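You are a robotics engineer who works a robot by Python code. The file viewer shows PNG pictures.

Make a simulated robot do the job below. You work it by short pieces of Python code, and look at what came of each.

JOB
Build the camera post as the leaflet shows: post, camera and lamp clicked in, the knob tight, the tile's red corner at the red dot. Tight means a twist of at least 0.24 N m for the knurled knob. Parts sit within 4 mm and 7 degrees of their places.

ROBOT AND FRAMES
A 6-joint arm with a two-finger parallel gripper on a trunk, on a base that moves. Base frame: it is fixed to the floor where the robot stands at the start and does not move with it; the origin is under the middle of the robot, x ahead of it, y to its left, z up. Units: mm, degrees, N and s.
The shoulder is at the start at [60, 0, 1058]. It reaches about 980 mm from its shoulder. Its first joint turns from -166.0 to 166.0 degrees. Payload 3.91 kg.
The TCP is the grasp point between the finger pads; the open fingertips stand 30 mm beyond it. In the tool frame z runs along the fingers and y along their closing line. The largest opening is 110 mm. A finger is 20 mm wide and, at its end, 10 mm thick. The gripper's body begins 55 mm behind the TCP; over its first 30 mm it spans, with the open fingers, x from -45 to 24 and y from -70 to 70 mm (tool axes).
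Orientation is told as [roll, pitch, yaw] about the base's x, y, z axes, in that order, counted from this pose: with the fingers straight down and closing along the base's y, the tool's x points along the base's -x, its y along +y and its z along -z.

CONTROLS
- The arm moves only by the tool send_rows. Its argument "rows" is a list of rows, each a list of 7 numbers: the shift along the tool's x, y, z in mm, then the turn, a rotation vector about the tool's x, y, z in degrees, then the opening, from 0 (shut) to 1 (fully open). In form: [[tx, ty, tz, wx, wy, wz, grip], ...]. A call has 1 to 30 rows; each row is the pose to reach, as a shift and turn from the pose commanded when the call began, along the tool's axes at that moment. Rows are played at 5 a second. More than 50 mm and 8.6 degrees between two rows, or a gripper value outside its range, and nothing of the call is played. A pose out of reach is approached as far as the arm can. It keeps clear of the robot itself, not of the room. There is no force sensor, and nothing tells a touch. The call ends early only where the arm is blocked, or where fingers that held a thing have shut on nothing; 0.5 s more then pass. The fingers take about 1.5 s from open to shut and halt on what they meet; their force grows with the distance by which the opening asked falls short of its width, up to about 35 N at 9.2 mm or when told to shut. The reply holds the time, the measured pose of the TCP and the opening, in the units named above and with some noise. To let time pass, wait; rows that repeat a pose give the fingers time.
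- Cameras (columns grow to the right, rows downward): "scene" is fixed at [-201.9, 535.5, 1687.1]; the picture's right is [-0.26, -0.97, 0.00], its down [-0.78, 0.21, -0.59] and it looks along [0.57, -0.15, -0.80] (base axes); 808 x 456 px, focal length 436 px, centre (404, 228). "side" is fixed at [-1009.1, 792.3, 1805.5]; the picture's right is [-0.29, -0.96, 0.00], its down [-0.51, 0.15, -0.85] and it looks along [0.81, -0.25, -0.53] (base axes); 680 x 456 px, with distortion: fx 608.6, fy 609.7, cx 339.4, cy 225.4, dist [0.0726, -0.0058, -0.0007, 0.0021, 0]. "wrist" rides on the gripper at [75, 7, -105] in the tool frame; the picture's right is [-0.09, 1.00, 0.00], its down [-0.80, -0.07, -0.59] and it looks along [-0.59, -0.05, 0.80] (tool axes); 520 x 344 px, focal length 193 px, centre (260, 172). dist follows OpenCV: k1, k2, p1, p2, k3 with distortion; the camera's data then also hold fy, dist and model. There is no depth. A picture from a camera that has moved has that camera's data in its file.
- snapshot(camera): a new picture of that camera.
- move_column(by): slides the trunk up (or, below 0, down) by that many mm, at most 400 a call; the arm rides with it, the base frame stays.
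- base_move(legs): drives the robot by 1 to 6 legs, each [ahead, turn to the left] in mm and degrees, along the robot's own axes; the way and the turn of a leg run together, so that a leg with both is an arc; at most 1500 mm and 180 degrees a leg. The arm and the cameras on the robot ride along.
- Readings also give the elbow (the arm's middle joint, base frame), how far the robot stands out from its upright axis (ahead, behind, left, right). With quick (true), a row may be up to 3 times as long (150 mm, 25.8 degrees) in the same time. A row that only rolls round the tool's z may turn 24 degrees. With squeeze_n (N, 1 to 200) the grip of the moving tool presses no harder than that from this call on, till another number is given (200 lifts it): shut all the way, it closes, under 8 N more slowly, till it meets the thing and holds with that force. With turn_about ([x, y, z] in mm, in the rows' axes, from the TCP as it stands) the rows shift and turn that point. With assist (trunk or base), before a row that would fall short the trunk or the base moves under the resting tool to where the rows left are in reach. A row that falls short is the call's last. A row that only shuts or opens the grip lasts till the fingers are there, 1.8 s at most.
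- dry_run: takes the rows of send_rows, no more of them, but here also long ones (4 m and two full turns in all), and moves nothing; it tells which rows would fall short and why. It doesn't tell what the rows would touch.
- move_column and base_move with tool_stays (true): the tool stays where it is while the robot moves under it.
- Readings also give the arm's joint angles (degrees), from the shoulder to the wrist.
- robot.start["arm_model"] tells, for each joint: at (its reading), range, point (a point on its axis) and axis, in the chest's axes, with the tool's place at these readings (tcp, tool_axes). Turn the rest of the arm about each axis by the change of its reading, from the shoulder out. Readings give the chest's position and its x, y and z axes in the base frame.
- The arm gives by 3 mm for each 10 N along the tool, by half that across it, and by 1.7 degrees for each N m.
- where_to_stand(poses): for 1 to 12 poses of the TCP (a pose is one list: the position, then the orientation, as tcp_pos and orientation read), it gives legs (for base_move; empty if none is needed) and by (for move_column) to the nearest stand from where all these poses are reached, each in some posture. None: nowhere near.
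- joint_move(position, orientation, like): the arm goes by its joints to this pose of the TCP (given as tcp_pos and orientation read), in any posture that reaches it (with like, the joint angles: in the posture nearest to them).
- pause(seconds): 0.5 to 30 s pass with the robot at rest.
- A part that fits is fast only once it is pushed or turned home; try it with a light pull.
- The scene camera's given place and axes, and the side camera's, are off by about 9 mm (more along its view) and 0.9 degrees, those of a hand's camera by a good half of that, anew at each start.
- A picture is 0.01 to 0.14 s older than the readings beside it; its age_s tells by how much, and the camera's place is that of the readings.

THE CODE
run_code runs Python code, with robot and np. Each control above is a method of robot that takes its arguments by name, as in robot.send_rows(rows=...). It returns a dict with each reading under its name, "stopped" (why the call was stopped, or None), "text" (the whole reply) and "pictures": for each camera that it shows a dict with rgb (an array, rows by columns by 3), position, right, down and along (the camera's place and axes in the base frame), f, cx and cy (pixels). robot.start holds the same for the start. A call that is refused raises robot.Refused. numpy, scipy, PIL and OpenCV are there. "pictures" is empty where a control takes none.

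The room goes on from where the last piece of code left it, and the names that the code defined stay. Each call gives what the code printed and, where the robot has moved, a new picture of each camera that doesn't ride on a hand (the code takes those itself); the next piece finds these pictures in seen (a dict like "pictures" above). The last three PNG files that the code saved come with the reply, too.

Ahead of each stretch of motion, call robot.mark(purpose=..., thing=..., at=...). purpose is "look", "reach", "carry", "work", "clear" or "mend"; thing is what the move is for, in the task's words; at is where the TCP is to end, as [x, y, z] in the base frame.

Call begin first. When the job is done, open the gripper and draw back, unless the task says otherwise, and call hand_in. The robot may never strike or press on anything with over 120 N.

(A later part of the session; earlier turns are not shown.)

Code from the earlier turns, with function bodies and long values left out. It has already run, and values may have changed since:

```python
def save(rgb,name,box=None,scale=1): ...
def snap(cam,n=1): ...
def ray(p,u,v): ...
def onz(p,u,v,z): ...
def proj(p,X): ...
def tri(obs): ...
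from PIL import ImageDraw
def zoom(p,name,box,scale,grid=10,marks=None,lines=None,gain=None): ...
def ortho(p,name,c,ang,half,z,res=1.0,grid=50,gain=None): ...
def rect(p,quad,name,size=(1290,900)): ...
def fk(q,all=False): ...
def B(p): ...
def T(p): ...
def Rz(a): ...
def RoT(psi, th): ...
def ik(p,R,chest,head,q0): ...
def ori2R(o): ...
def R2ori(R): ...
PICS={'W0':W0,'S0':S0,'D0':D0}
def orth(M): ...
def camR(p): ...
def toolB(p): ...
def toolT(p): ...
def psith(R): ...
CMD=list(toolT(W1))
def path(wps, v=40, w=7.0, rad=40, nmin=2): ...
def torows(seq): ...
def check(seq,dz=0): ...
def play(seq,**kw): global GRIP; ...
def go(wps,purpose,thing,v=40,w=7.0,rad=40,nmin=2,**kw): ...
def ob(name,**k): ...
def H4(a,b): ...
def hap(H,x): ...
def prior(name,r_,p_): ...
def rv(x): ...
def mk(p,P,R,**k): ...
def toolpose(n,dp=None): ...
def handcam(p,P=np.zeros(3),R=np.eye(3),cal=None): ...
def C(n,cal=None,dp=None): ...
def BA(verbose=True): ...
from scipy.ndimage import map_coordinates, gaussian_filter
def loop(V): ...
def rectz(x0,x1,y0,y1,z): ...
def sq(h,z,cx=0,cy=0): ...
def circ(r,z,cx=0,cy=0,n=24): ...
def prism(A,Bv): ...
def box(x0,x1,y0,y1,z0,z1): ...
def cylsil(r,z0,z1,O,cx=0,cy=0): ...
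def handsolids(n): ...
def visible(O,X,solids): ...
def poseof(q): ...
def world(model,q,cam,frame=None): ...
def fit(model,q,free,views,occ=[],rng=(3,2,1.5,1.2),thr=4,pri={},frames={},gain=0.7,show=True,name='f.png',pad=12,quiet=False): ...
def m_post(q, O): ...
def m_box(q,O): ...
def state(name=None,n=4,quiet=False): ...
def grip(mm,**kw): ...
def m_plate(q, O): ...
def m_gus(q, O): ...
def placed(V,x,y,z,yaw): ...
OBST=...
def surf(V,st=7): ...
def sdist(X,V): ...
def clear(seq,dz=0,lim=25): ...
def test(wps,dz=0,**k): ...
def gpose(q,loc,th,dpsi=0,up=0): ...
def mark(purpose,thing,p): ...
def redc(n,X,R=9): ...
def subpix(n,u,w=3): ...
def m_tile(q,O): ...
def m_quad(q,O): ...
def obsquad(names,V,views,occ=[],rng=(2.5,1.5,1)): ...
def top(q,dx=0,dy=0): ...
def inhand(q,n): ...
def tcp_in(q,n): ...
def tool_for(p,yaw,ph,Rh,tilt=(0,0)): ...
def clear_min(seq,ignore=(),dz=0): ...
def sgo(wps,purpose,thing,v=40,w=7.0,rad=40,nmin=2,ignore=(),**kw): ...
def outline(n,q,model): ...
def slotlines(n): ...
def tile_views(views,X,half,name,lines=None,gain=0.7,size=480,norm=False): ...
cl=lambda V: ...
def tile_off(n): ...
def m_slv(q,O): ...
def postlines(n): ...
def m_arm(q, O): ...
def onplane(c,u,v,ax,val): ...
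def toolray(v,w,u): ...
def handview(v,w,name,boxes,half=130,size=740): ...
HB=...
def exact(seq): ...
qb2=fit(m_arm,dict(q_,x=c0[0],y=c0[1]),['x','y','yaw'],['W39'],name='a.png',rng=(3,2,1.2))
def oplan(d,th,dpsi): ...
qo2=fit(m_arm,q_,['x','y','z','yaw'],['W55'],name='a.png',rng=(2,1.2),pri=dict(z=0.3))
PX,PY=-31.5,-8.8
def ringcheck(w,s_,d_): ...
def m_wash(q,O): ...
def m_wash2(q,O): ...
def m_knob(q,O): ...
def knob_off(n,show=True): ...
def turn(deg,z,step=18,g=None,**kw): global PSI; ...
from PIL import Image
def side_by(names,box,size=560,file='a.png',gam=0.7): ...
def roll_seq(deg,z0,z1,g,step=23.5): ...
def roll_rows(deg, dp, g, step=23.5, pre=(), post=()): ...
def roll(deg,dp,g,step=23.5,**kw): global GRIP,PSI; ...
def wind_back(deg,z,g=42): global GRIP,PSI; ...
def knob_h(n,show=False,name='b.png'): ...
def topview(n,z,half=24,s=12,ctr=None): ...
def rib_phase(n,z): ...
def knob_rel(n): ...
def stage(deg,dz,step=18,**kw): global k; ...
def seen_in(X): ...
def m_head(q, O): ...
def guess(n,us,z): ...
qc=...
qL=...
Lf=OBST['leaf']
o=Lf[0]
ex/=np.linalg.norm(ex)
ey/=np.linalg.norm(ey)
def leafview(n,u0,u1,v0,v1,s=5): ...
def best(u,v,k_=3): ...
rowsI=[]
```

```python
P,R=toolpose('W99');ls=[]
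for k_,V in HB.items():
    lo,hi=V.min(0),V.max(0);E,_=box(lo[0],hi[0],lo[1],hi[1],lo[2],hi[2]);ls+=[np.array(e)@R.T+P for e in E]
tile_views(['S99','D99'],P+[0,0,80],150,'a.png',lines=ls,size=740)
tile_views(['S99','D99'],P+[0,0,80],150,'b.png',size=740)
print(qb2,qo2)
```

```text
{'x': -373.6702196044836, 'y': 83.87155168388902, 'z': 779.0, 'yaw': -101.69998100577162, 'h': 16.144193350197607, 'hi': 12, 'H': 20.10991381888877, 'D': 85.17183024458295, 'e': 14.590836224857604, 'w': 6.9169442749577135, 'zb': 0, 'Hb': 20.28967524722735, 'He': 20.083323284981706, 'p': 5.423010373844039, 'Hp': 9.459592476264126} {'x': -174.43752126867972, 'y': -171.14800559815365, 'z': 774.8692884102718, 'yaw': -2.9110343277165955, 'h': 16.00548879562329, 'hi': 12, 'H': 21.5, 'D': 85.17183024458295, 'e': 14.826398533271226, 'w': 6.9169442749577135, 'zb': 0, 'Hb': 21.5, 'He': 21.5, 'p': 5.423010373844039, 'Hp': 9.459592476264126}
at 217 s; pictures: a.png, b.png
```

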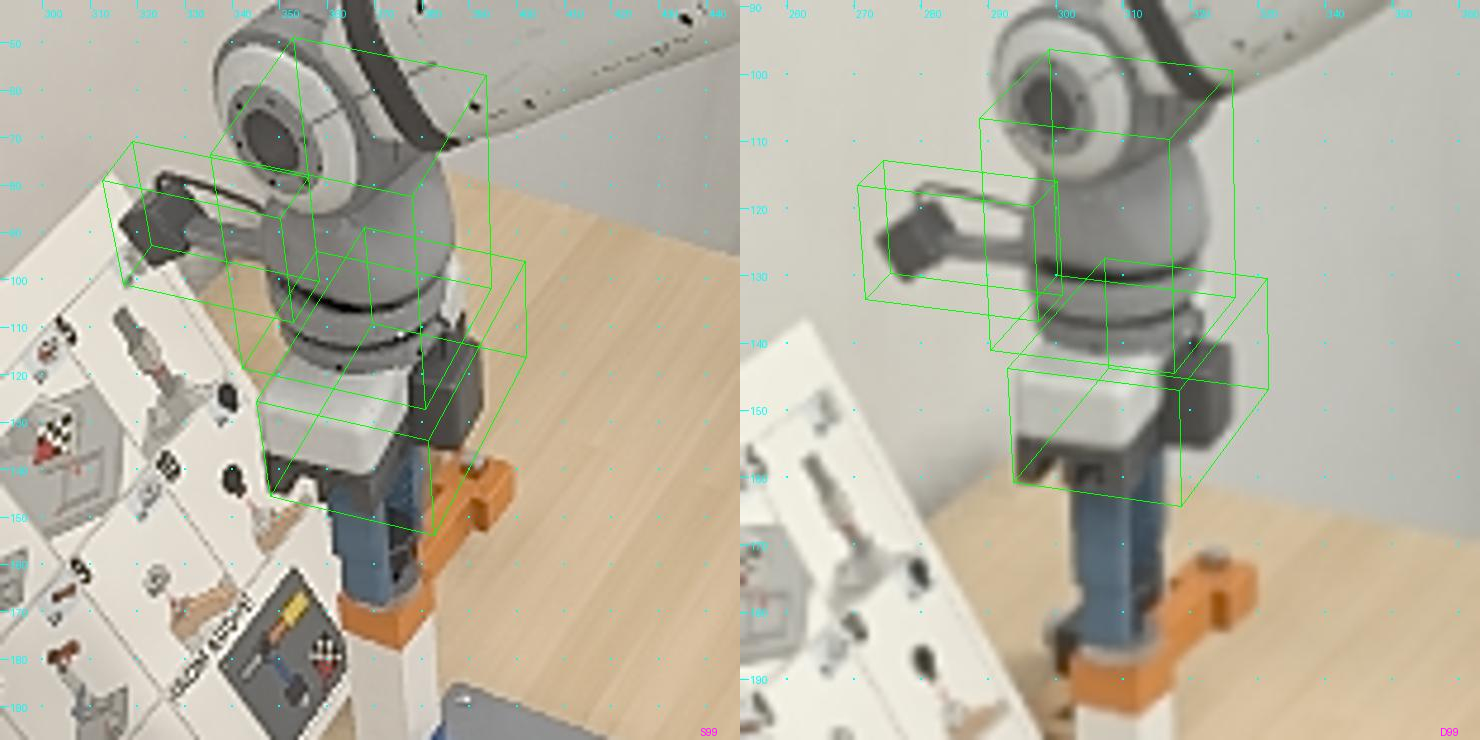

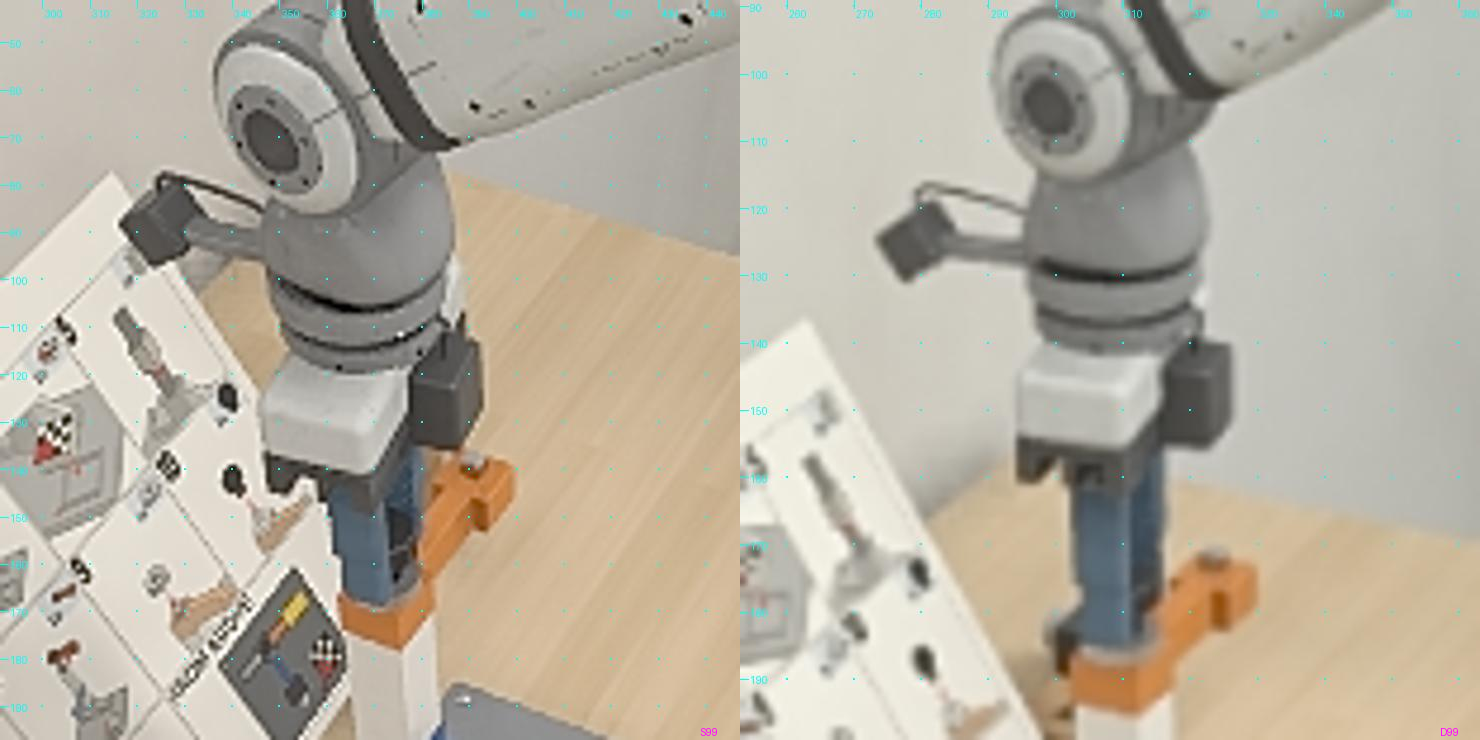

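```python
p,R=gpose(qc,[0,0,43],0,dpsi=-90)
mark('clear','knob',CMD[0]+[0,0,45])
grip(46,squeeze_n=200)
wp=[(CMD[0]+[0,0,52],CMD[1],50),(np.array([190,90,1085]),RoT(92,0),62),(p+[0,0,120],R,62),(p+[0,0,45],R,62)]
r=sgo(wp,'reach','camera',rad=30);print(r['stopped']);state('W100')
q=fit(m_head,qc,['x','y','yaw'],['W100'],rng=(5,3,2,1.5,1.2),name='a.png',gain=0.5)
print(tcp_in(q,'W100'))
```

```text
clearances: ['finger-post 22@0%', 'finger-stud 18@2%', 'finger-block 24@99%', 'finger-camera 16@97%', 'finger-orange0 22@0%', 'finger-orange1 22@0%', 'finger-washer 14@0%', 'finger-knob 7@0%']
rows 16 end q [ 39.  69.   0.  42.  -0.  69. 149.] margin [125.  49.  99.  35. 164.  41.   7.] min|q6| 56.0 err 0.0
None
W100 t 221.7 tcp [301.3 182.7 870.9] [88.8   0.14 -0.29] err [-1.6 -0.9  3.9] [ 0.14  0.29 -0.1 ] (rd [-0.9 -0.8  3.9] ) open 62.5 q [38.6, 68.1, 0.0, 42.7, 0.3, 69.2, 149.4] chest [82.1, 98.7, 1058.9]
x=303.18(0.07) y=186.20(0.07) yaw=178.47(0.26) | n 126 med px 0.2
(array([ 1.82,  3.51, 91.94]), array([-89.68,   0.14,  -0.29]))
at 222 s; pictures: scene, side, a.png
```

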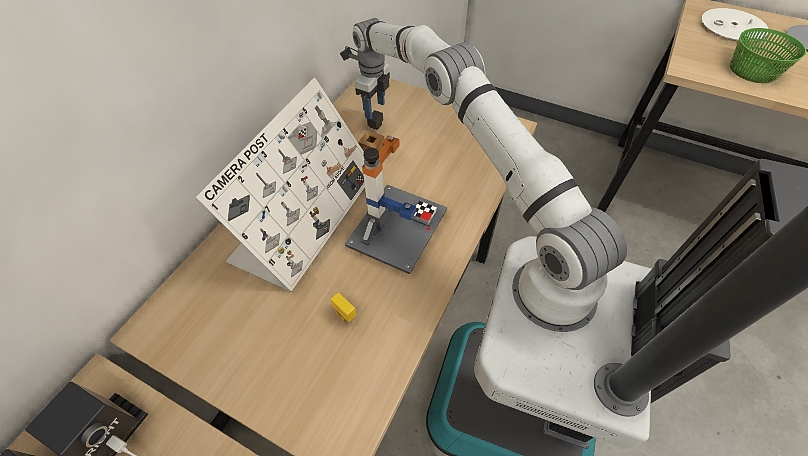

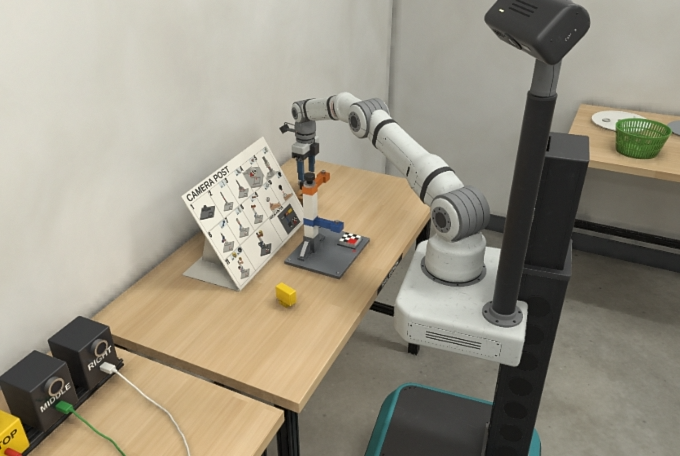

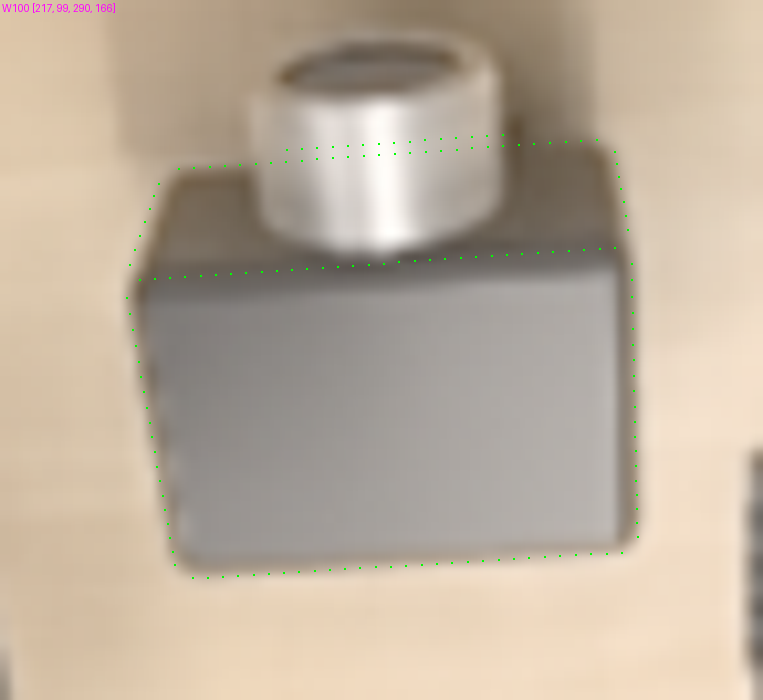

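```python
def bevbox(a,b,z0,z1,c,ox=0,oy=0):
    E=[];V=[]
    faces=[np.array([[-a+c,-b+c,z],[a-c,-b+c,z],[a-c,b-c,z],[-a+c,b-c,z]]) for z in (z0,z1)]
    faces+=[np.array([[x,-b+c,z0+c],[x,b-c,z0+c],[x,b-c,z1-c],[x,-b+c,z1-c]]) for x in (-a,a)]
    faces+=[np.array([[-a+c,y,z0+c],[a-c,y,z0+c],[a-c,y,z1-c],[-a+c,y,z1-c]]) for y in (-b,b)]
    for F in faces: F=F+[ox,oy,0];E+=loop(F);V.append(F)
    return E,np.concatenate(V)
def m_head(q,O):
    E,S=box(-q['fa'],q['fa'],-q['fb'],q['fb'],0,q['hf']);e,s_=bevbox(q['a'],q['b'],q['hf'],q['H'],q['c'],q['ox'],q['oy']);SS=[S,s_]
    if q.get('lens'):
        A=np.linspace(0,2*np.pi,16,endpoint=False);zc=(q['hf']+q['H'])/2
        SS.append(np.concatenate([np.c_[11.5*np.cos(A),np.full(16,y),zc+11.5*np.sin(A)] for y in (-q['b']+q['oy']-0.3,-q['b']+q['oy']-13.5)]))
    return E+e,SS
qc1=dict(qc,c=1.8,lens=1,y=185,z=778.5,H=42,hf=14)
qc1=fit(m_head,qc1,['x','y','yaw','a','b','H','hf','fa','fb','c'],['W100','W29','W45','W46','W60','W61'],rng=(2,1.5,1.2,1,0.8),name='a.png',gain=0.5)
qL1=dict(qL,c=1.8,z=778.5,H=50,hf=14,a=28,b=11,fa=14,fb=14)
qL1=fit(m_head,qL1,['x','y','yaw','a','b','H','hf','fa','fb','c'],['W1','W42','W53','W54','W8','W95'],rng=(2,1.5,1.2,1,0.8),name='b.png',gain=1.0)
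```

```text
x=302.89(0.02) y=183.85(0.03) yaw=178.70(0.06) a=22.07(0.02) b=15.16(0.02) H=41.76(0.03) hf=15.54(0.06) fa=12.92(0.07) fb=11.30(0.07) c=0.00(0.02) | n 1928 med px 0.21
x=-274.30(0.01) y=-59.86(0.02) yaw=73.25(0.03) a=27.15(0.03) b=11.13(0.01) H=50.61(0.03) hf=12.11(0.06) fa=13.75(0.13) fb=13.38(0.02) c=0.01(0.02) | n 1971 med px 0.19
at 222 s; pictures: a.png, b.png
```

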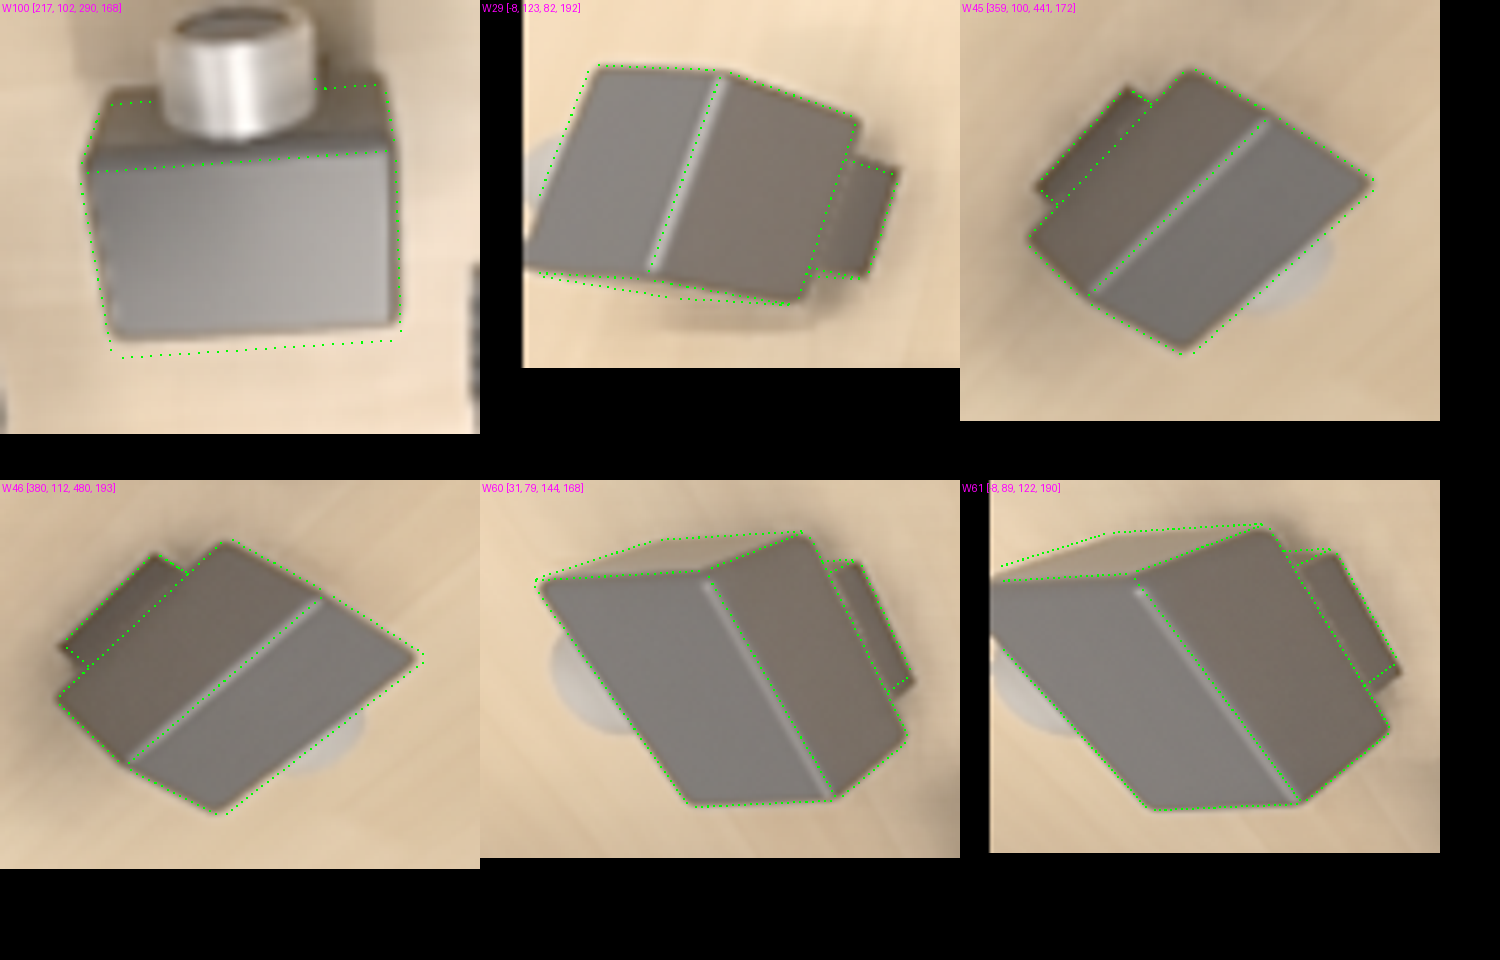

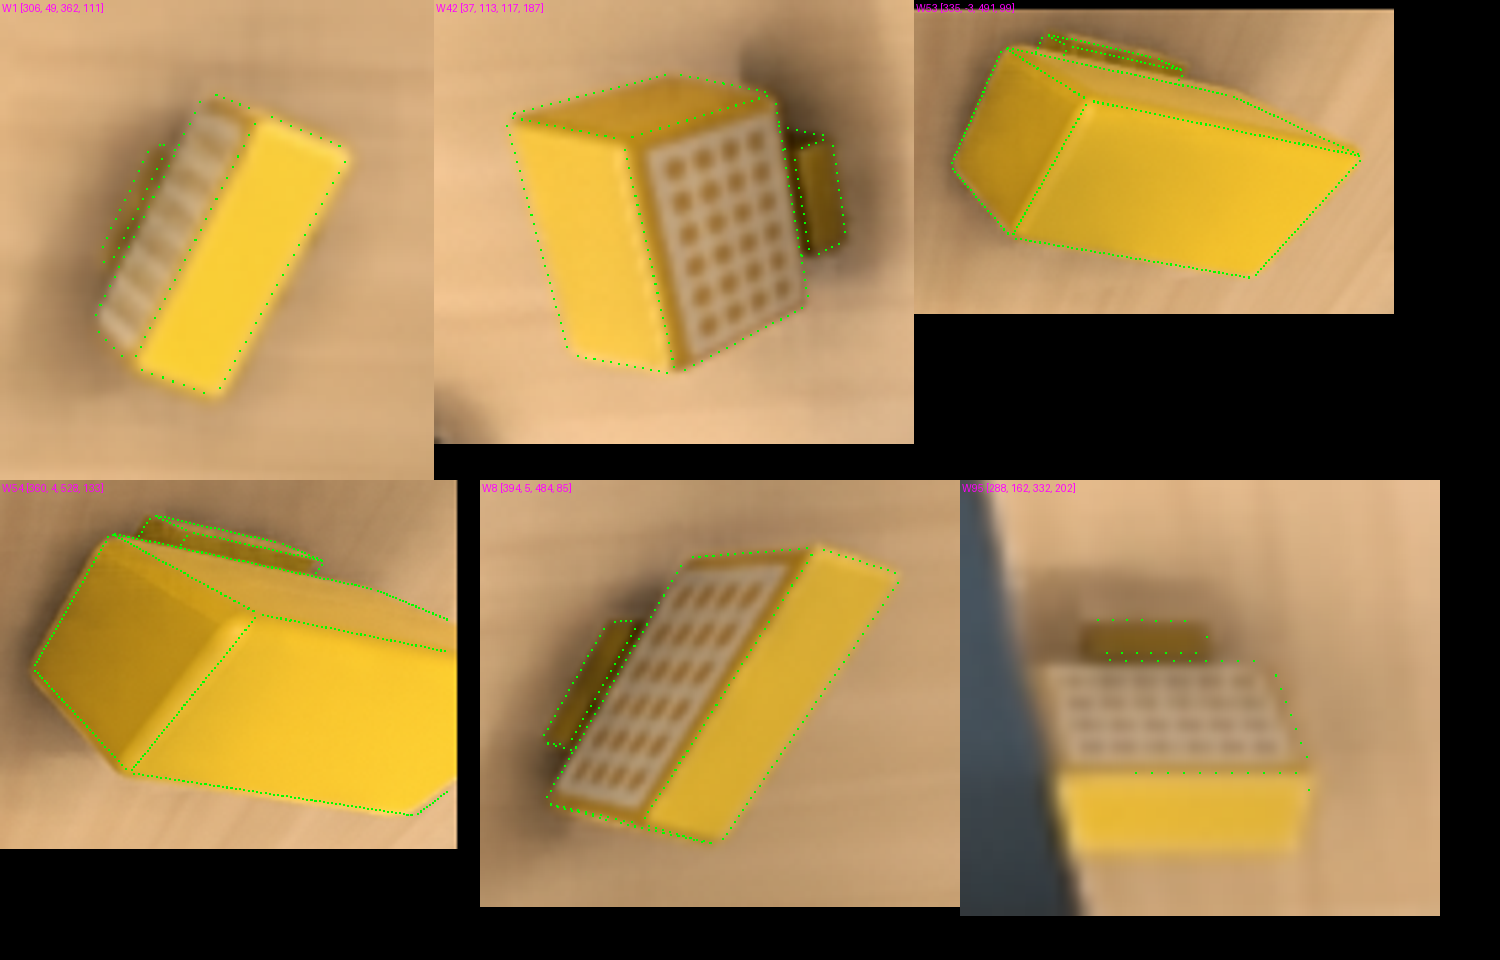

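```python
from scipy.spatial import ConvexHull
def sil(V,O):
    d=V.mean(0)-O;d/=np.linalg.norm(d);a=np.cross(d,[0.3,0.1,1]);a/=np.linalg.norm(a);b=np.cross(d,a);W=V-O;u=np.c_[W@a,W@b]/(W@d)[:,None]
    return ConvexHull(u).vertices
SILC={}
def m_sil(q,O):
    E,S=box(-q['fa'],q['fa'],-q['fb'],q['fb'],0,q['hf']);_,V=bevbox(q['a'],q['b'],q['hf'],q['H'],q['c'],q['ox'],q['oy']);SS=m_head(q,O)[1]
    key=[k_ for k_ in SILC if k_[0]==q.get('lens',0) and np.linalg.norm(np.array(k_[1:])-O)<9]
    if not key: key=[(q.get('lens',0),)+tuple(O)];SILC[key[0]]=sil(V,O)
    return E+loop(V[SILC[key[0]]]),SS
qc1=dict(qc,c=1.7,lens=1,y=185,z=778.5,H=42,hf=13)
SILC.clear();qc1=fit(m_sil,qc1,['x','y','yaw','a','b','H','hf','fa','fb'],['W100','W29','W45','W46','W60','W61'],rng=(3,2,1.5,1.2,1),name='a.png',gain=0.7)
qL1=dict(qL,c=1.7,z=778.5,H=50,hf=13,a=28,b=11,fa=14,fb=14)
qL1=fit(m_sil,qL1,['x','y','yaw','a','b','H','hf','fa','fb'],['W1','W42','W53','W54','W8','W95'],rng=(3,2,1.5,1.2,1),name='b.png',gain=1.0)
q=fit(m_sil,qc1,['x','y','yaw'],['W100'],rng=(3,2,1.5,1.2),show=False);q=fit(m_sil,qc1,['x','y','z','yaw'],['W100'],rng=(3,2,1.5,1.2),show=False)
```

```text
x=302.99(0.03) y=181.84(0.09) yaw=178.33(0.13) a=21.97(0.03) b=15.28(0.07) H=44.19(0.08) hf=14.93(0.14) fa=13.02(0.08) fb=9.37(0.11) | n 806 med px 0.2
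Traceback (most recent call last):
  File "code108", line 14, in <module>
    qL1=fit(m_sil,qL1,['x','y','yaw','a','b','H','hf','fa','fb'],['W1','W42','W53','W54','W8','W95'],rng=(3,2,1.5,1.2,1),name='b.png',gain=1.0)
  File "code14", line 57, in fit
    r=least_squares(f,[q[k] for k in free],loss='cauchy',f_scale=1.0);q.update(zip(free,map(float,r.x)))
  File "code14", line 54, in f
    d=(b-a)[ei];d/=np.linalg.norm(d,axis=1)[:,None];e=u-a[ei];res.append((e[:,1]*d[:,0]-e[:,0]*d[:,1])*wt/0.3)
      ~~~~~^^^^
IndexError: index 22 is out of bounds for axis 0 with size 22
at 222 s; pictures: a.png
```

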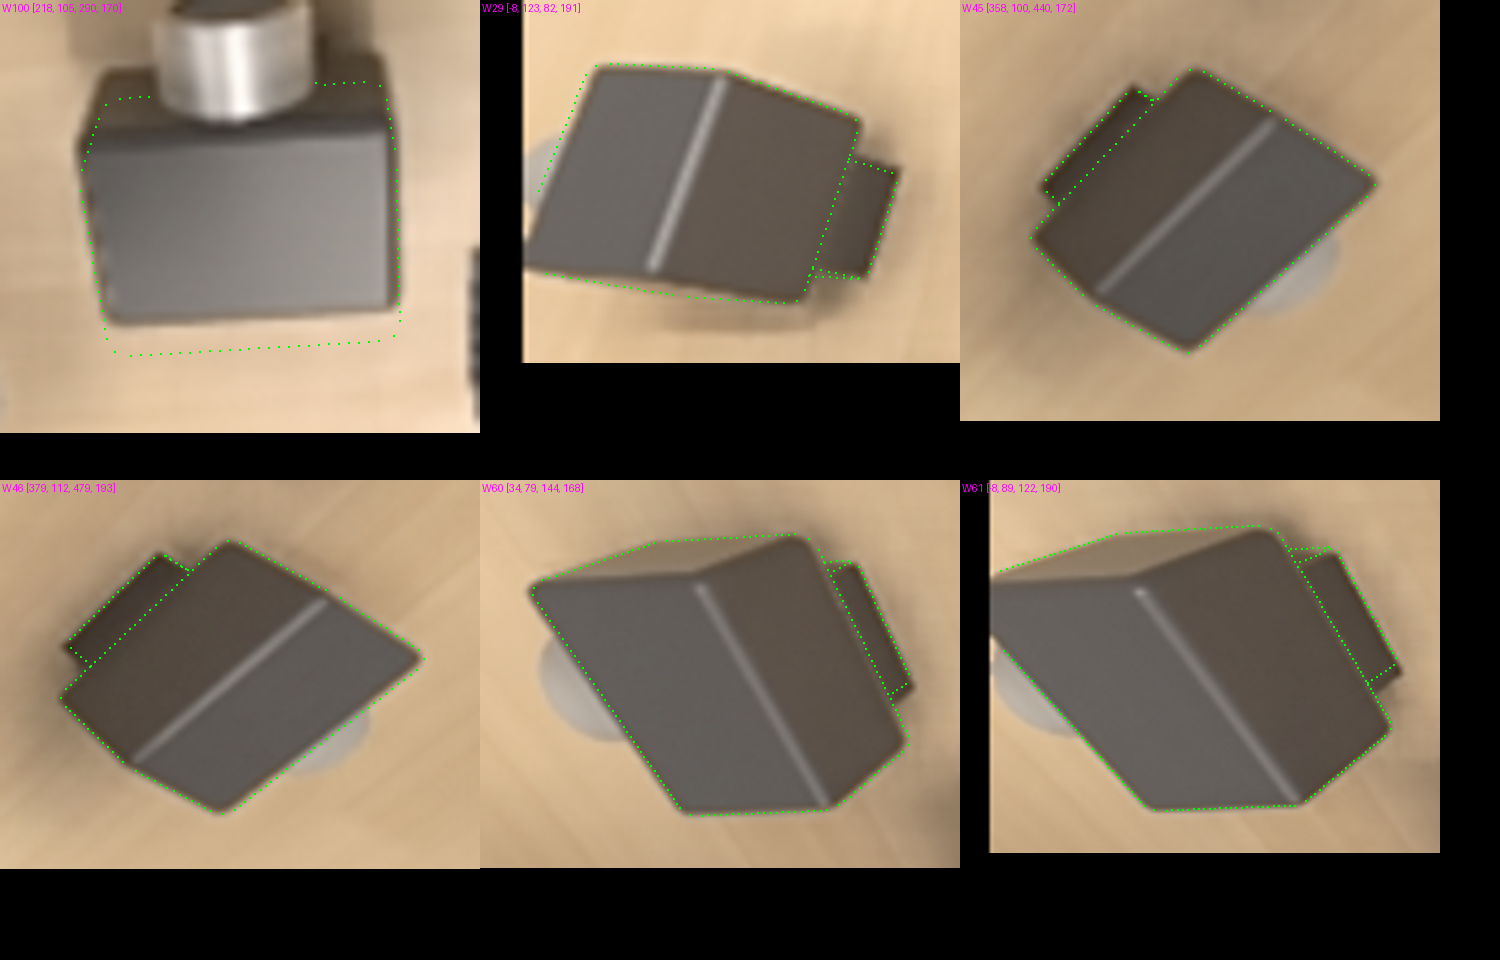

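```python
def m_sil(q,O):
    E,S=box(-q['fa'],q['fa'],-q['fa'],q['fa'],0,q['hf']);_,V=bevbox(q['a'],q['b'],q['hf'],q['H'],q['c'],q['ox'],q['oy']);SS=m_head(dict(q,fb=q['fa']),O)[1]
    if SILC.get('new'): SILC[tuple(O)]=sil(V,O)
    key=min([k_ for k_ in SILC if k_!='new'],key=lambda k_:np.linalg.norm(np.array(k_)-O))
    return E+loop(V[SILC[key]]),SS
def fits(q,free,views,rng=(3,2,1.5,1.2,1),**kw):
    for part,last in ((rng[:2],False),(rng[2:],True)):
        SILC.clear();SILC['new']=True
        for v in views: world(m_sil,q,C(v),kw.get('frames',{}).get(v))
        SILC['new']=False
        q=fit(m_sil,q,free,views,rng=part,**(kw if last else dict(kw,show=False,quiet=True)))
    return q
q0=dict(qc,c=1.7,lens=1,y=185.7,z=778.5,H=41,hf=12,fa=13)
for v in ['W29','W46','W60','W61']: fits(q0,['x','y','yaw','a','b','H','hf','fa'],['W100',v],show=False)
qc1=fits(q0,['x','y','yaw','a','b','H','hf','fa'],['W100','W46','W60'],name='a.png')
qL1=fits(dict(qL,c=1.7,z=778.5,H=50,hf=13,a=28,b=11,fa=13.5),['x','y','yaw','a','b','H','hf','fa'],['W1','W42','W53','W54','W8','W95'],name='b.png',gain=1.0)
```

```text
x=303.31(0.06) y=185.24(0.06) yaw=178.13(0.24) a=22.68(0.06) b=15.43(0.11) H=41.30(0.10) hf=11.61(0.20) fa=12.83(0.12) | n 219 med px 0.16
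x=303.34(0.04) y=185.19(0.06) yaw=178.64(0.18) a=22.31(0.04) b=15.76(0.14) H=40.59(0.14) hf=11.69(0.20) fa=13.33(0.09) | n 240 med px 0.11
x=302.29(0.05) y=185.53(0.05) yaw=178.67(0.16) a=22.54(0.05) b=15.66(0.09) H=41.40(0.10) hf=12.57(0.17) fa=13.09(0.09) | n 278 med px 0.12
x=301.63(0.03) y=185.66(0.06) yaw=178.63(0.16) a=22.59(0.03) b=15.62(0.07) H=41.43(0.07) hf=12.39(0.11) fa=12.92(0.09) | n 304 med px 0.09
x=303.04(0.04) y=185.00(0.06) yaw=178.63(0.16) a=22.14(0.04) b=14.02(0.11) H=43.34(0.13) hf=11.21(0.13) fa=12.76(0.09) | n 405 med px 0.16
x=-274.21(0.02) y=-59.99(0.03) yaw=73.53(0.05) a=27.51(0.04) b=11.33(0.02) H=51.97(0.06) hf=11.06(0.08) fa=13.43(0.02) | n 878 med px 0.19
at 222 s; pictures: a.png, b.png
```

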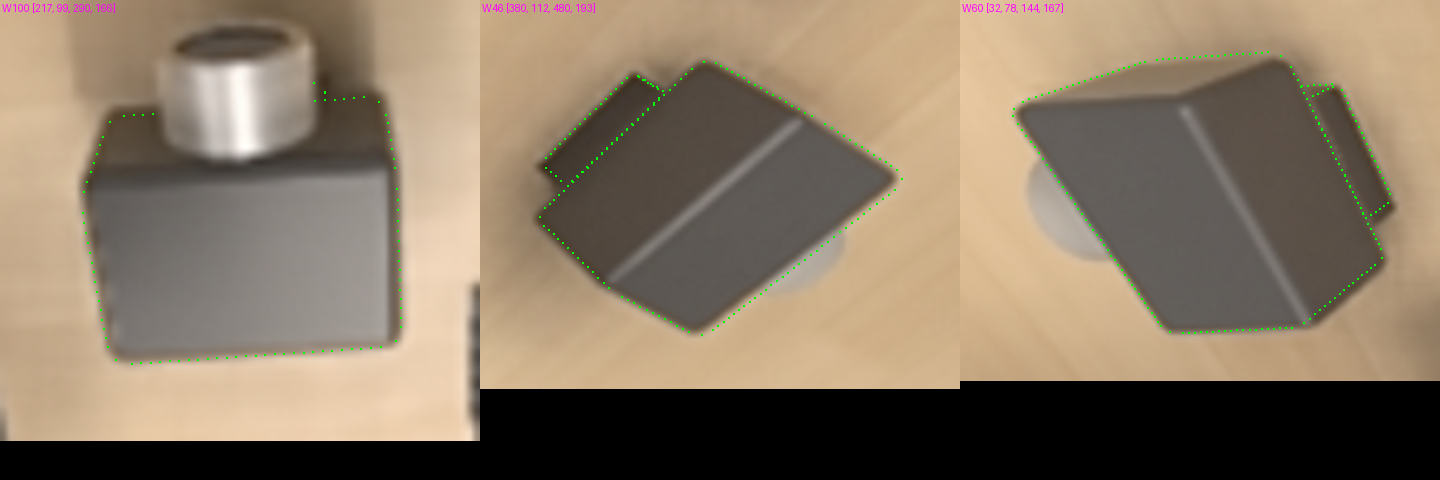

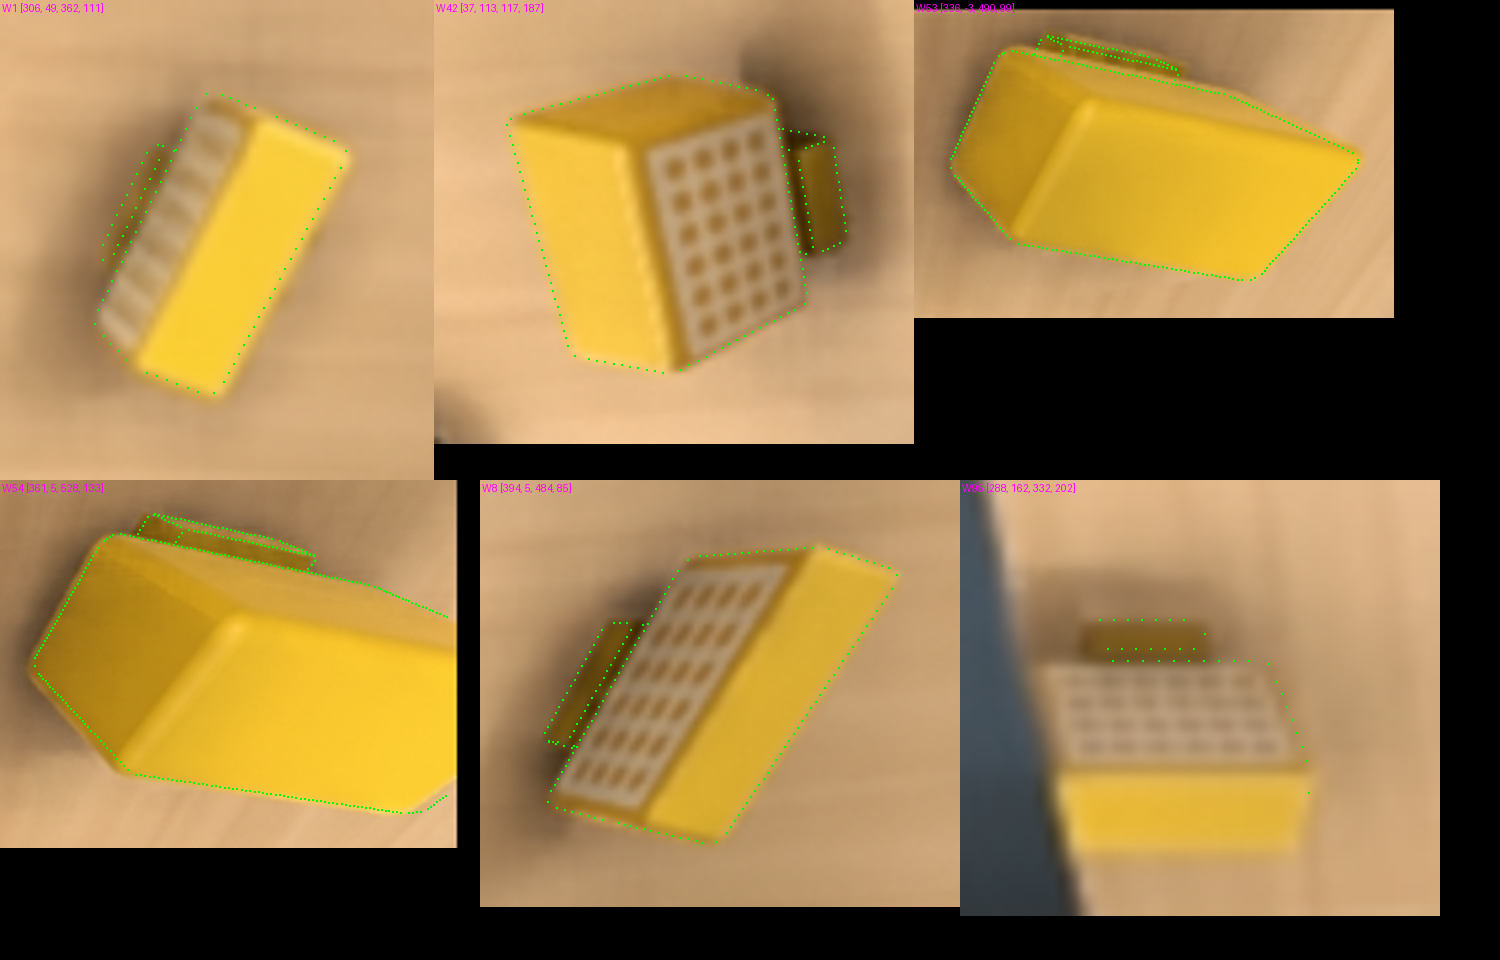

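```python
qc1=dict(q0,x=303.2,y=185.3,yaw=178.6,a=22.5,b=15.55,H=41.3,hf=12,fa=13)
qc1=fits(qc1,['x','y','yaw'],['W100'],show=False)
p,R=gpose(qc1,[0,0,42],0,dpsi=-90)
r=sgo([(p,R,60)],'reach','camera',v=25);print(r['stopped']);state('W101')
q=fits(qc1,['x','y','yaw'],['W101'],name='a.png');print(tcp_in(q,'W101'))
q=fits(qc1,['x','y','z','yaw'],['W100','W101'],show=False);print(tcp_in(q,'W101'))
```

```text
x=302.97(0.05) y=185.36(0.07) yaw=178.24(0.25) | n 93 med px 0.1
clearances: ['finger-table 12@88%', 'finger-block 19@62%', 'finger-camera 8@95%']
rows 4 end q [ 39.  73.   0.  41.  -0.  66. 150.] margin [125.  45.  99.  39. 164.  46.  22.] min|q6| 66.0 err 0.0
None
W101 t 223.0 tcp [303.6 181.9 822.7] [88.25  0.21 -0.33] err [ 0.6 -3.4  2.2] [0.22 0.33 0.01] (rd [-0.2 -3.6  2.5] ) open 59.6 q [38.7, 72.1, 0.0, 42.3, 0.3, 65.6, 149.7] chest [82.2, 98.7, 1058.9]
x=303.09(0.04) y=184.64(0.05) yaw=177.96(0.19) | n 118 med px 0.1
(array([-0.58,  2.7 , 44.22]), array([-89.71,   0.21,  -0.33]))
x=303.07(0.04) y=185.00(0.14) z=778.81(0.17) yaw=178.10(0.20) | n 205 med px 0.18
(array([-0.6 ,  3.06, 43.91]), array([-89.85,   0.21,  -0.33]))
at 223 s; pictures: scene, side, a.png
```

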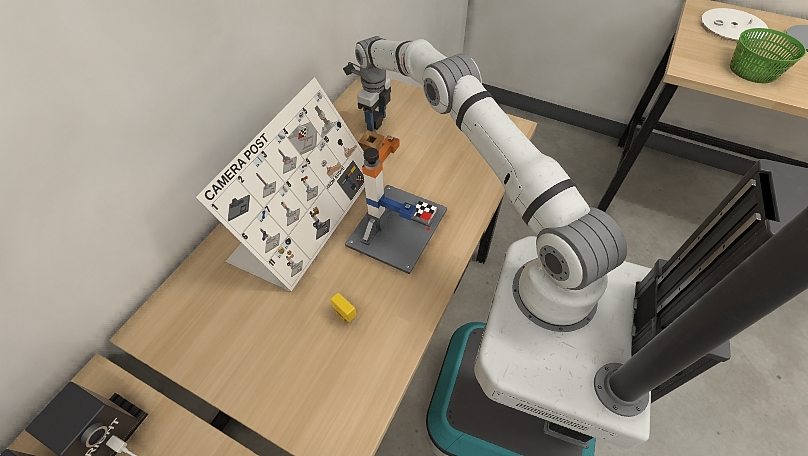

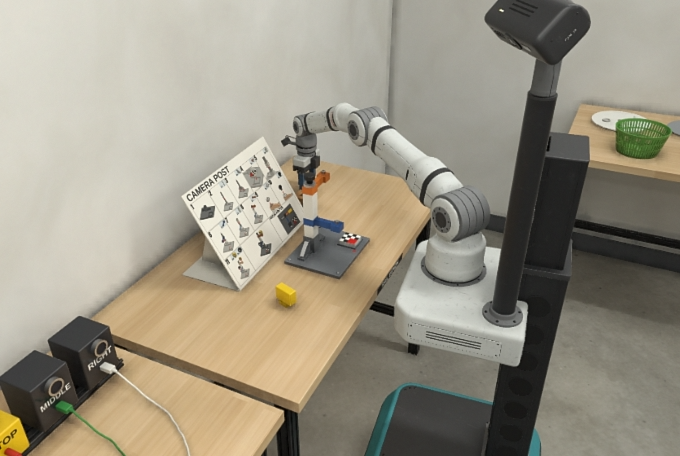

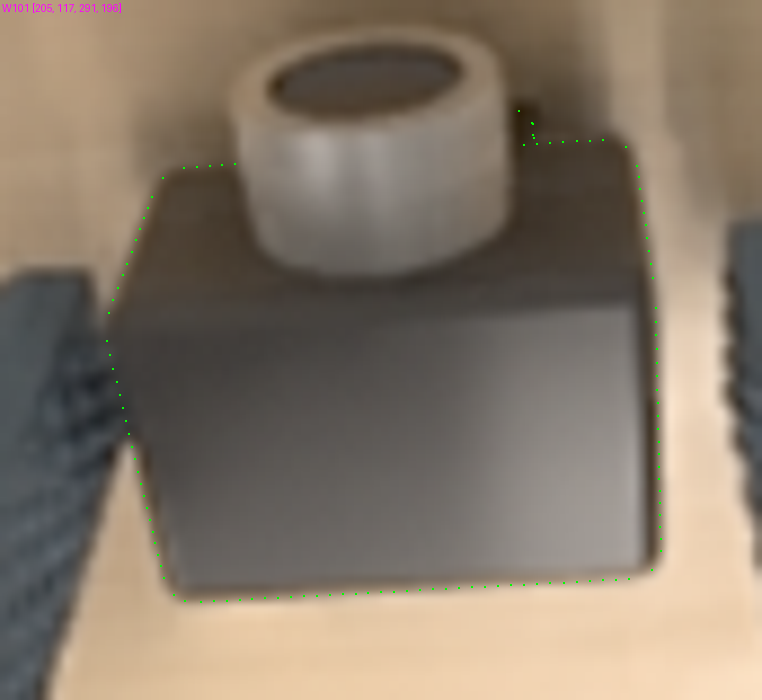

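```python
r=play([(CMD[0]+[0,0.4,-0.2],CMD[1],55/110),(CMD[0]+[0,0.7,-0.4],CMD[1],50/110),(CMD[0]+[0,0.7,-0.4],CMD[1],0)]);print(r['stopped']);state('W102')
q=fits(qc1,['x','y','yaw'],['W102'],name='a.png');print(tcp_in(q,'W102'));qc2=q
ph,Rh=inhand(q,'W102');print(ph,Rh.round(3))
q=fits(qc1,['x','y','z','yaw'],['W102'],show=False);print(tcp_in(q,'W102'))
```

```text
None
W102 t 224.6 tcp [302.2 184.9 821.6] [88.24  0.25 -0.26] err [-0.8 -1.1  1.5] [ 0.26  0.25 -0.  ] (rd [-1.5 -0.8  1.4] ) open 45.2 q [38.5, 72.7, 0.0, 41.1, 0.3, 66.1, 149.9] chest [82.3, 98.7, 1058.9]
x=302.25(0.08) y=185.11(0.06) yaw=177.58(0.26) | n 116 med px 0.22
(array([ 0.08,  0.18, 43.12]), array([-89.34,   0.25,  -0.26]))
[-0.01133867  0.27463065 43.11672056] [[ 0.011 -1.     0.004]
 [-1.    -0.012 -0.005]
 [ 0.005 -0.004 -1.   ]]
x=302.44(0.09) y=185.57(0.19) z=779.11(0.25) yaw=177.75(0.23) | n 121 med px 0.21
(array([ 0.25,  0.64, 42.51]), array([-89.51,   0.25,  -0.26]))
at 225 s; pictures: scene, side, a.png
```

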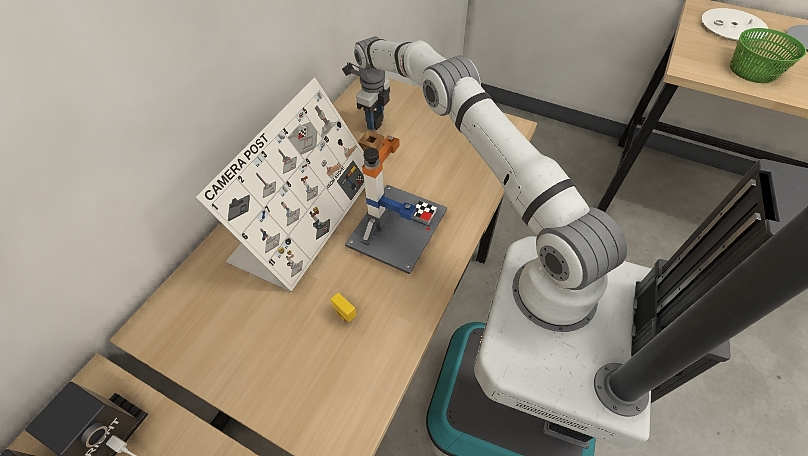

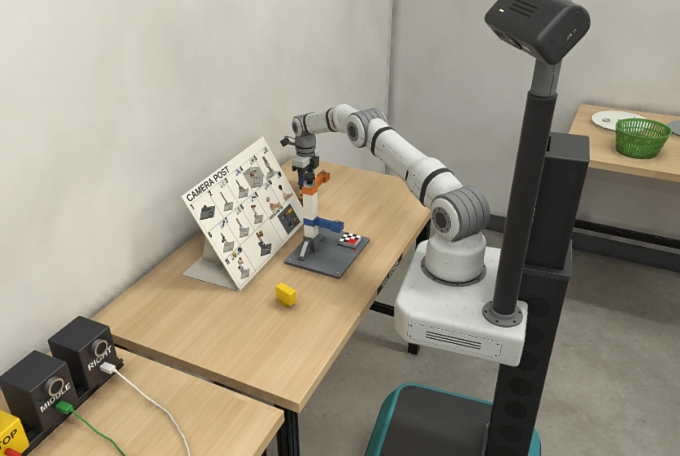

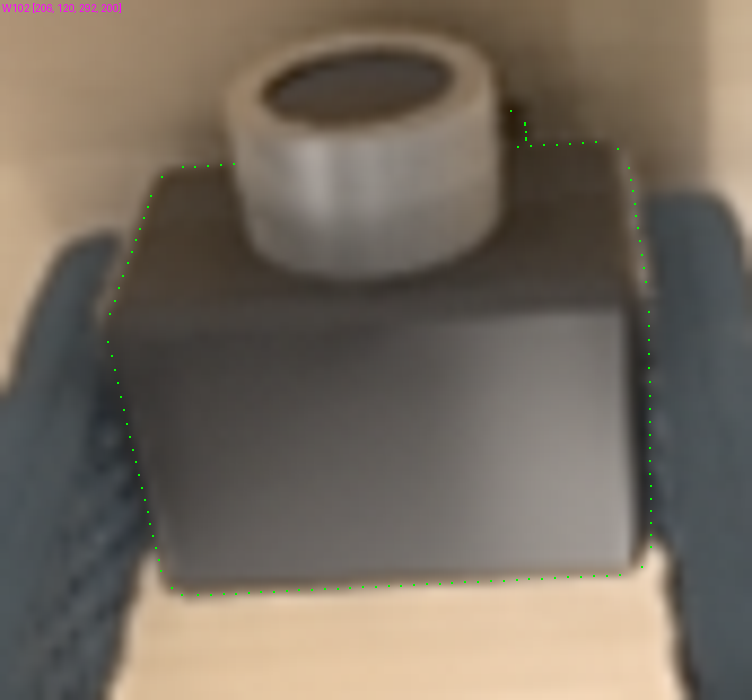

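```python
ph=np.array([0.1,0.1,43.0]);Rh=orth(np.array([[0,-1,0.004],[-1,0,0],[0,-0.004,-1.0]]))
del OBST['camera']
HELD=np.r_[surf(box(-23,23,-15.5,15.5,12,41.5)[1]),surf(box(-13,13,-13,13,0,12)[1]),surf(box(-11,11,-29,-15,16,38)[1])]@Rh.T+ph
stack=[OBST['long'],OBST['orange0'],OBST['orange1'],OBST['orange2'],OBST['washer'],OBST['knob']]
qb3=dict(qo2,x=PX,y=PY,z=881.6,yaw=90)
for vs in (['W96'],['W97'],['W86'],['W91'],['W90'],['W95']):
    try: print(vs,end=' ');q=fit(m_arm,qb3,['x','y','yaw'],vs,occ=stack,rng=(2,1.5,1),show=False);print('    peg',placed(np.array([-q['D'],0,21.5]),q['x'],q['y'],q['z'],q['yaw']).round(1))
    except Exception as e: print(e)
q=fit(m_arm,qb3,['x','y','z','yaw'],['W96','W97','W86','W91','W90','W95'],occ=stack,rng=(2,1.5,1),name='a.png');print('    peg',placed(np.array([-q['D'],0,21.5]),q['x'],q['y'],q['z'],q['yaw']).round(1))
p,R=tool_for([-31.5,-96,903.2+62],0,ph,Rh);print(p,psith(R))
wp=[(CMD[0]+[0,0,85],RoT(-268,0)),(np.array([215,10,985]),RoT(-200,0)),(np.array([90,-118,1010]),RoT(-130,0)),(p,R)]
test(wp,w=8,rad=70)
```

```text
['W96'] x=-31.88(0.10) y=-9.71(0.06) yaw=89.86(0.09) | n 245 med px 0.18
    peg [-32.1 -94.9 903.1]
['W97'] x=-31.30(0.08) y=-8.31(0.09) yaw=89.76(0.09) | n 249 med px 0.2
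    peg [-31.7 -93.5 903.1]
['W86'] x=-30.14(0.12) y=-9.11(0.06) yaw=89.32(0.11) | n 255 med px 0.21
    peg [-31.1 -94.3 903.1]
['W91'] x=-30.81(0.08) y=-8.63(0.08) yaw=89.83(0.08) | n 265 med px 0.17
    peg [-31.1 -93.8 903.1]
['W90'] x=-32.59(0.08) y=-8.30(0.05) yaw=90.07(0.09) | n 272 med px 0.17
    peg [-32.5 -93.5 903.1]
['W95'] x=-32.72(0.09) y=-8.55(0.08) yaw=89.98(0.10) | n 237 med px 0.19
    peg [-32.8 -93.7 903.1]
x=-32.00(0.05) y=-8.82(0.04) z=884.27(0.11) yaw=90.02(0.04) | n 1502 med px 0.28
    peg [-32.  -94.  905.8]
[ -31.4         -95.72800218 1008.19925601] [-90.     0.23   0.  ]
rows 26 end q [ 16.   6.   0. 131.  -0.  44.  -9.] margin [124.  46.  99.  16. 164.  45.  23.] min|q6| 44.0 err 0.0
clearances: ['finger-table 20@0%', 'held-table 7@1%']
at 225 s; pictures: a.png
```

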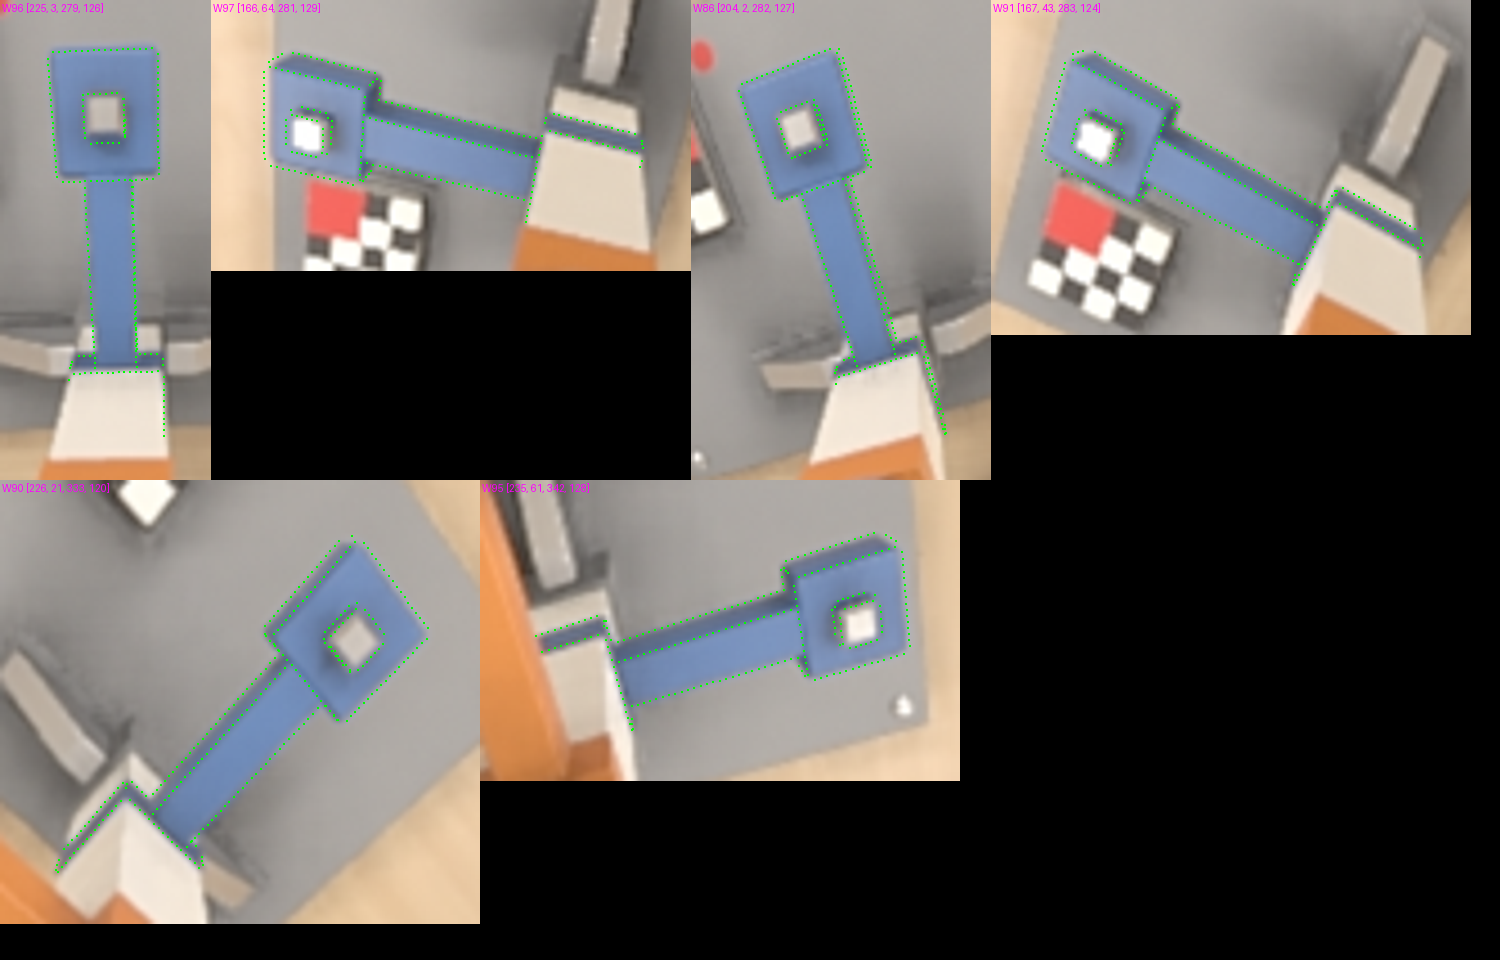

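```python
r=sgo(wp,'carry','camera',w=8,rad=70);print(r['stopped']);state('W103')
def held_solids(n,q):
    P,R=toolpose(n);S=m_head(dict(q,fb=q['fa']+0.5,fa=q['fa']+0.5,a=q['a']+1,b=q['b']+1,c=0.5),None)[1];return [(V@Rh.T+ph)@R.T+P for V in S]
def held_fit(n,q,free=['x','y','yaw'],**kw):
    P,R=toolpose(n);return fits(dict(q,x=0,y=0,z=0,yaw=0,rx=0,ry=0),free,[n],frames={n:(P+R@ph,R@Rh)},rng=(2,1.5,1.2,1),**kw)
held_fit('W103',qc1,name='b.png')
q=fit(m_arm,qb3,['x','y','yaw'],['W103'],occ=stack+held_solids('W103',qc1),rng=(2,1.5,1),name='a.png',pad=25);print('    peg',placed(np.array([-q['D'],0,21.5]),q['x'],q['y'],q['z'],q['yaw']).round(1))
```

```text
clearances: ['finger-table 20@0%', 'held-table 7@1%']
rows 26 end q [ 16.   6.   0. 131.  -0.  44.  -9.] margin [124.  46.  99.  16. 164.  45.  23.] min|q6| 44.0 err 0.0
None
W103 t 230.3 tcp [ -33.1  -95.6 1009.9] [-90.05   0.12  -0.26] err [-1.7  0.1  1.7] [ 0.11 -0.26 -0.05] (rd [-1.9  1.   1.2] ) open 45.2 q [15.7, 5.3, 0.0, 130.4, -0.3, 44.5, -8.6] chest [82.1, 98.5, 1058.9]
x=0.41(0.07) y=-0.23(0.05) yaw=-0.05(0.21) | n 115 med px 0.16
x=-30.69(0.61) y=-7.26(0.11) yaw=89.47(0.40) | n 89 med px 0.16
    peg [-31.5 -92.4 903.1]
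at 230 s; pictures: scene, side, b.png, a.png
```

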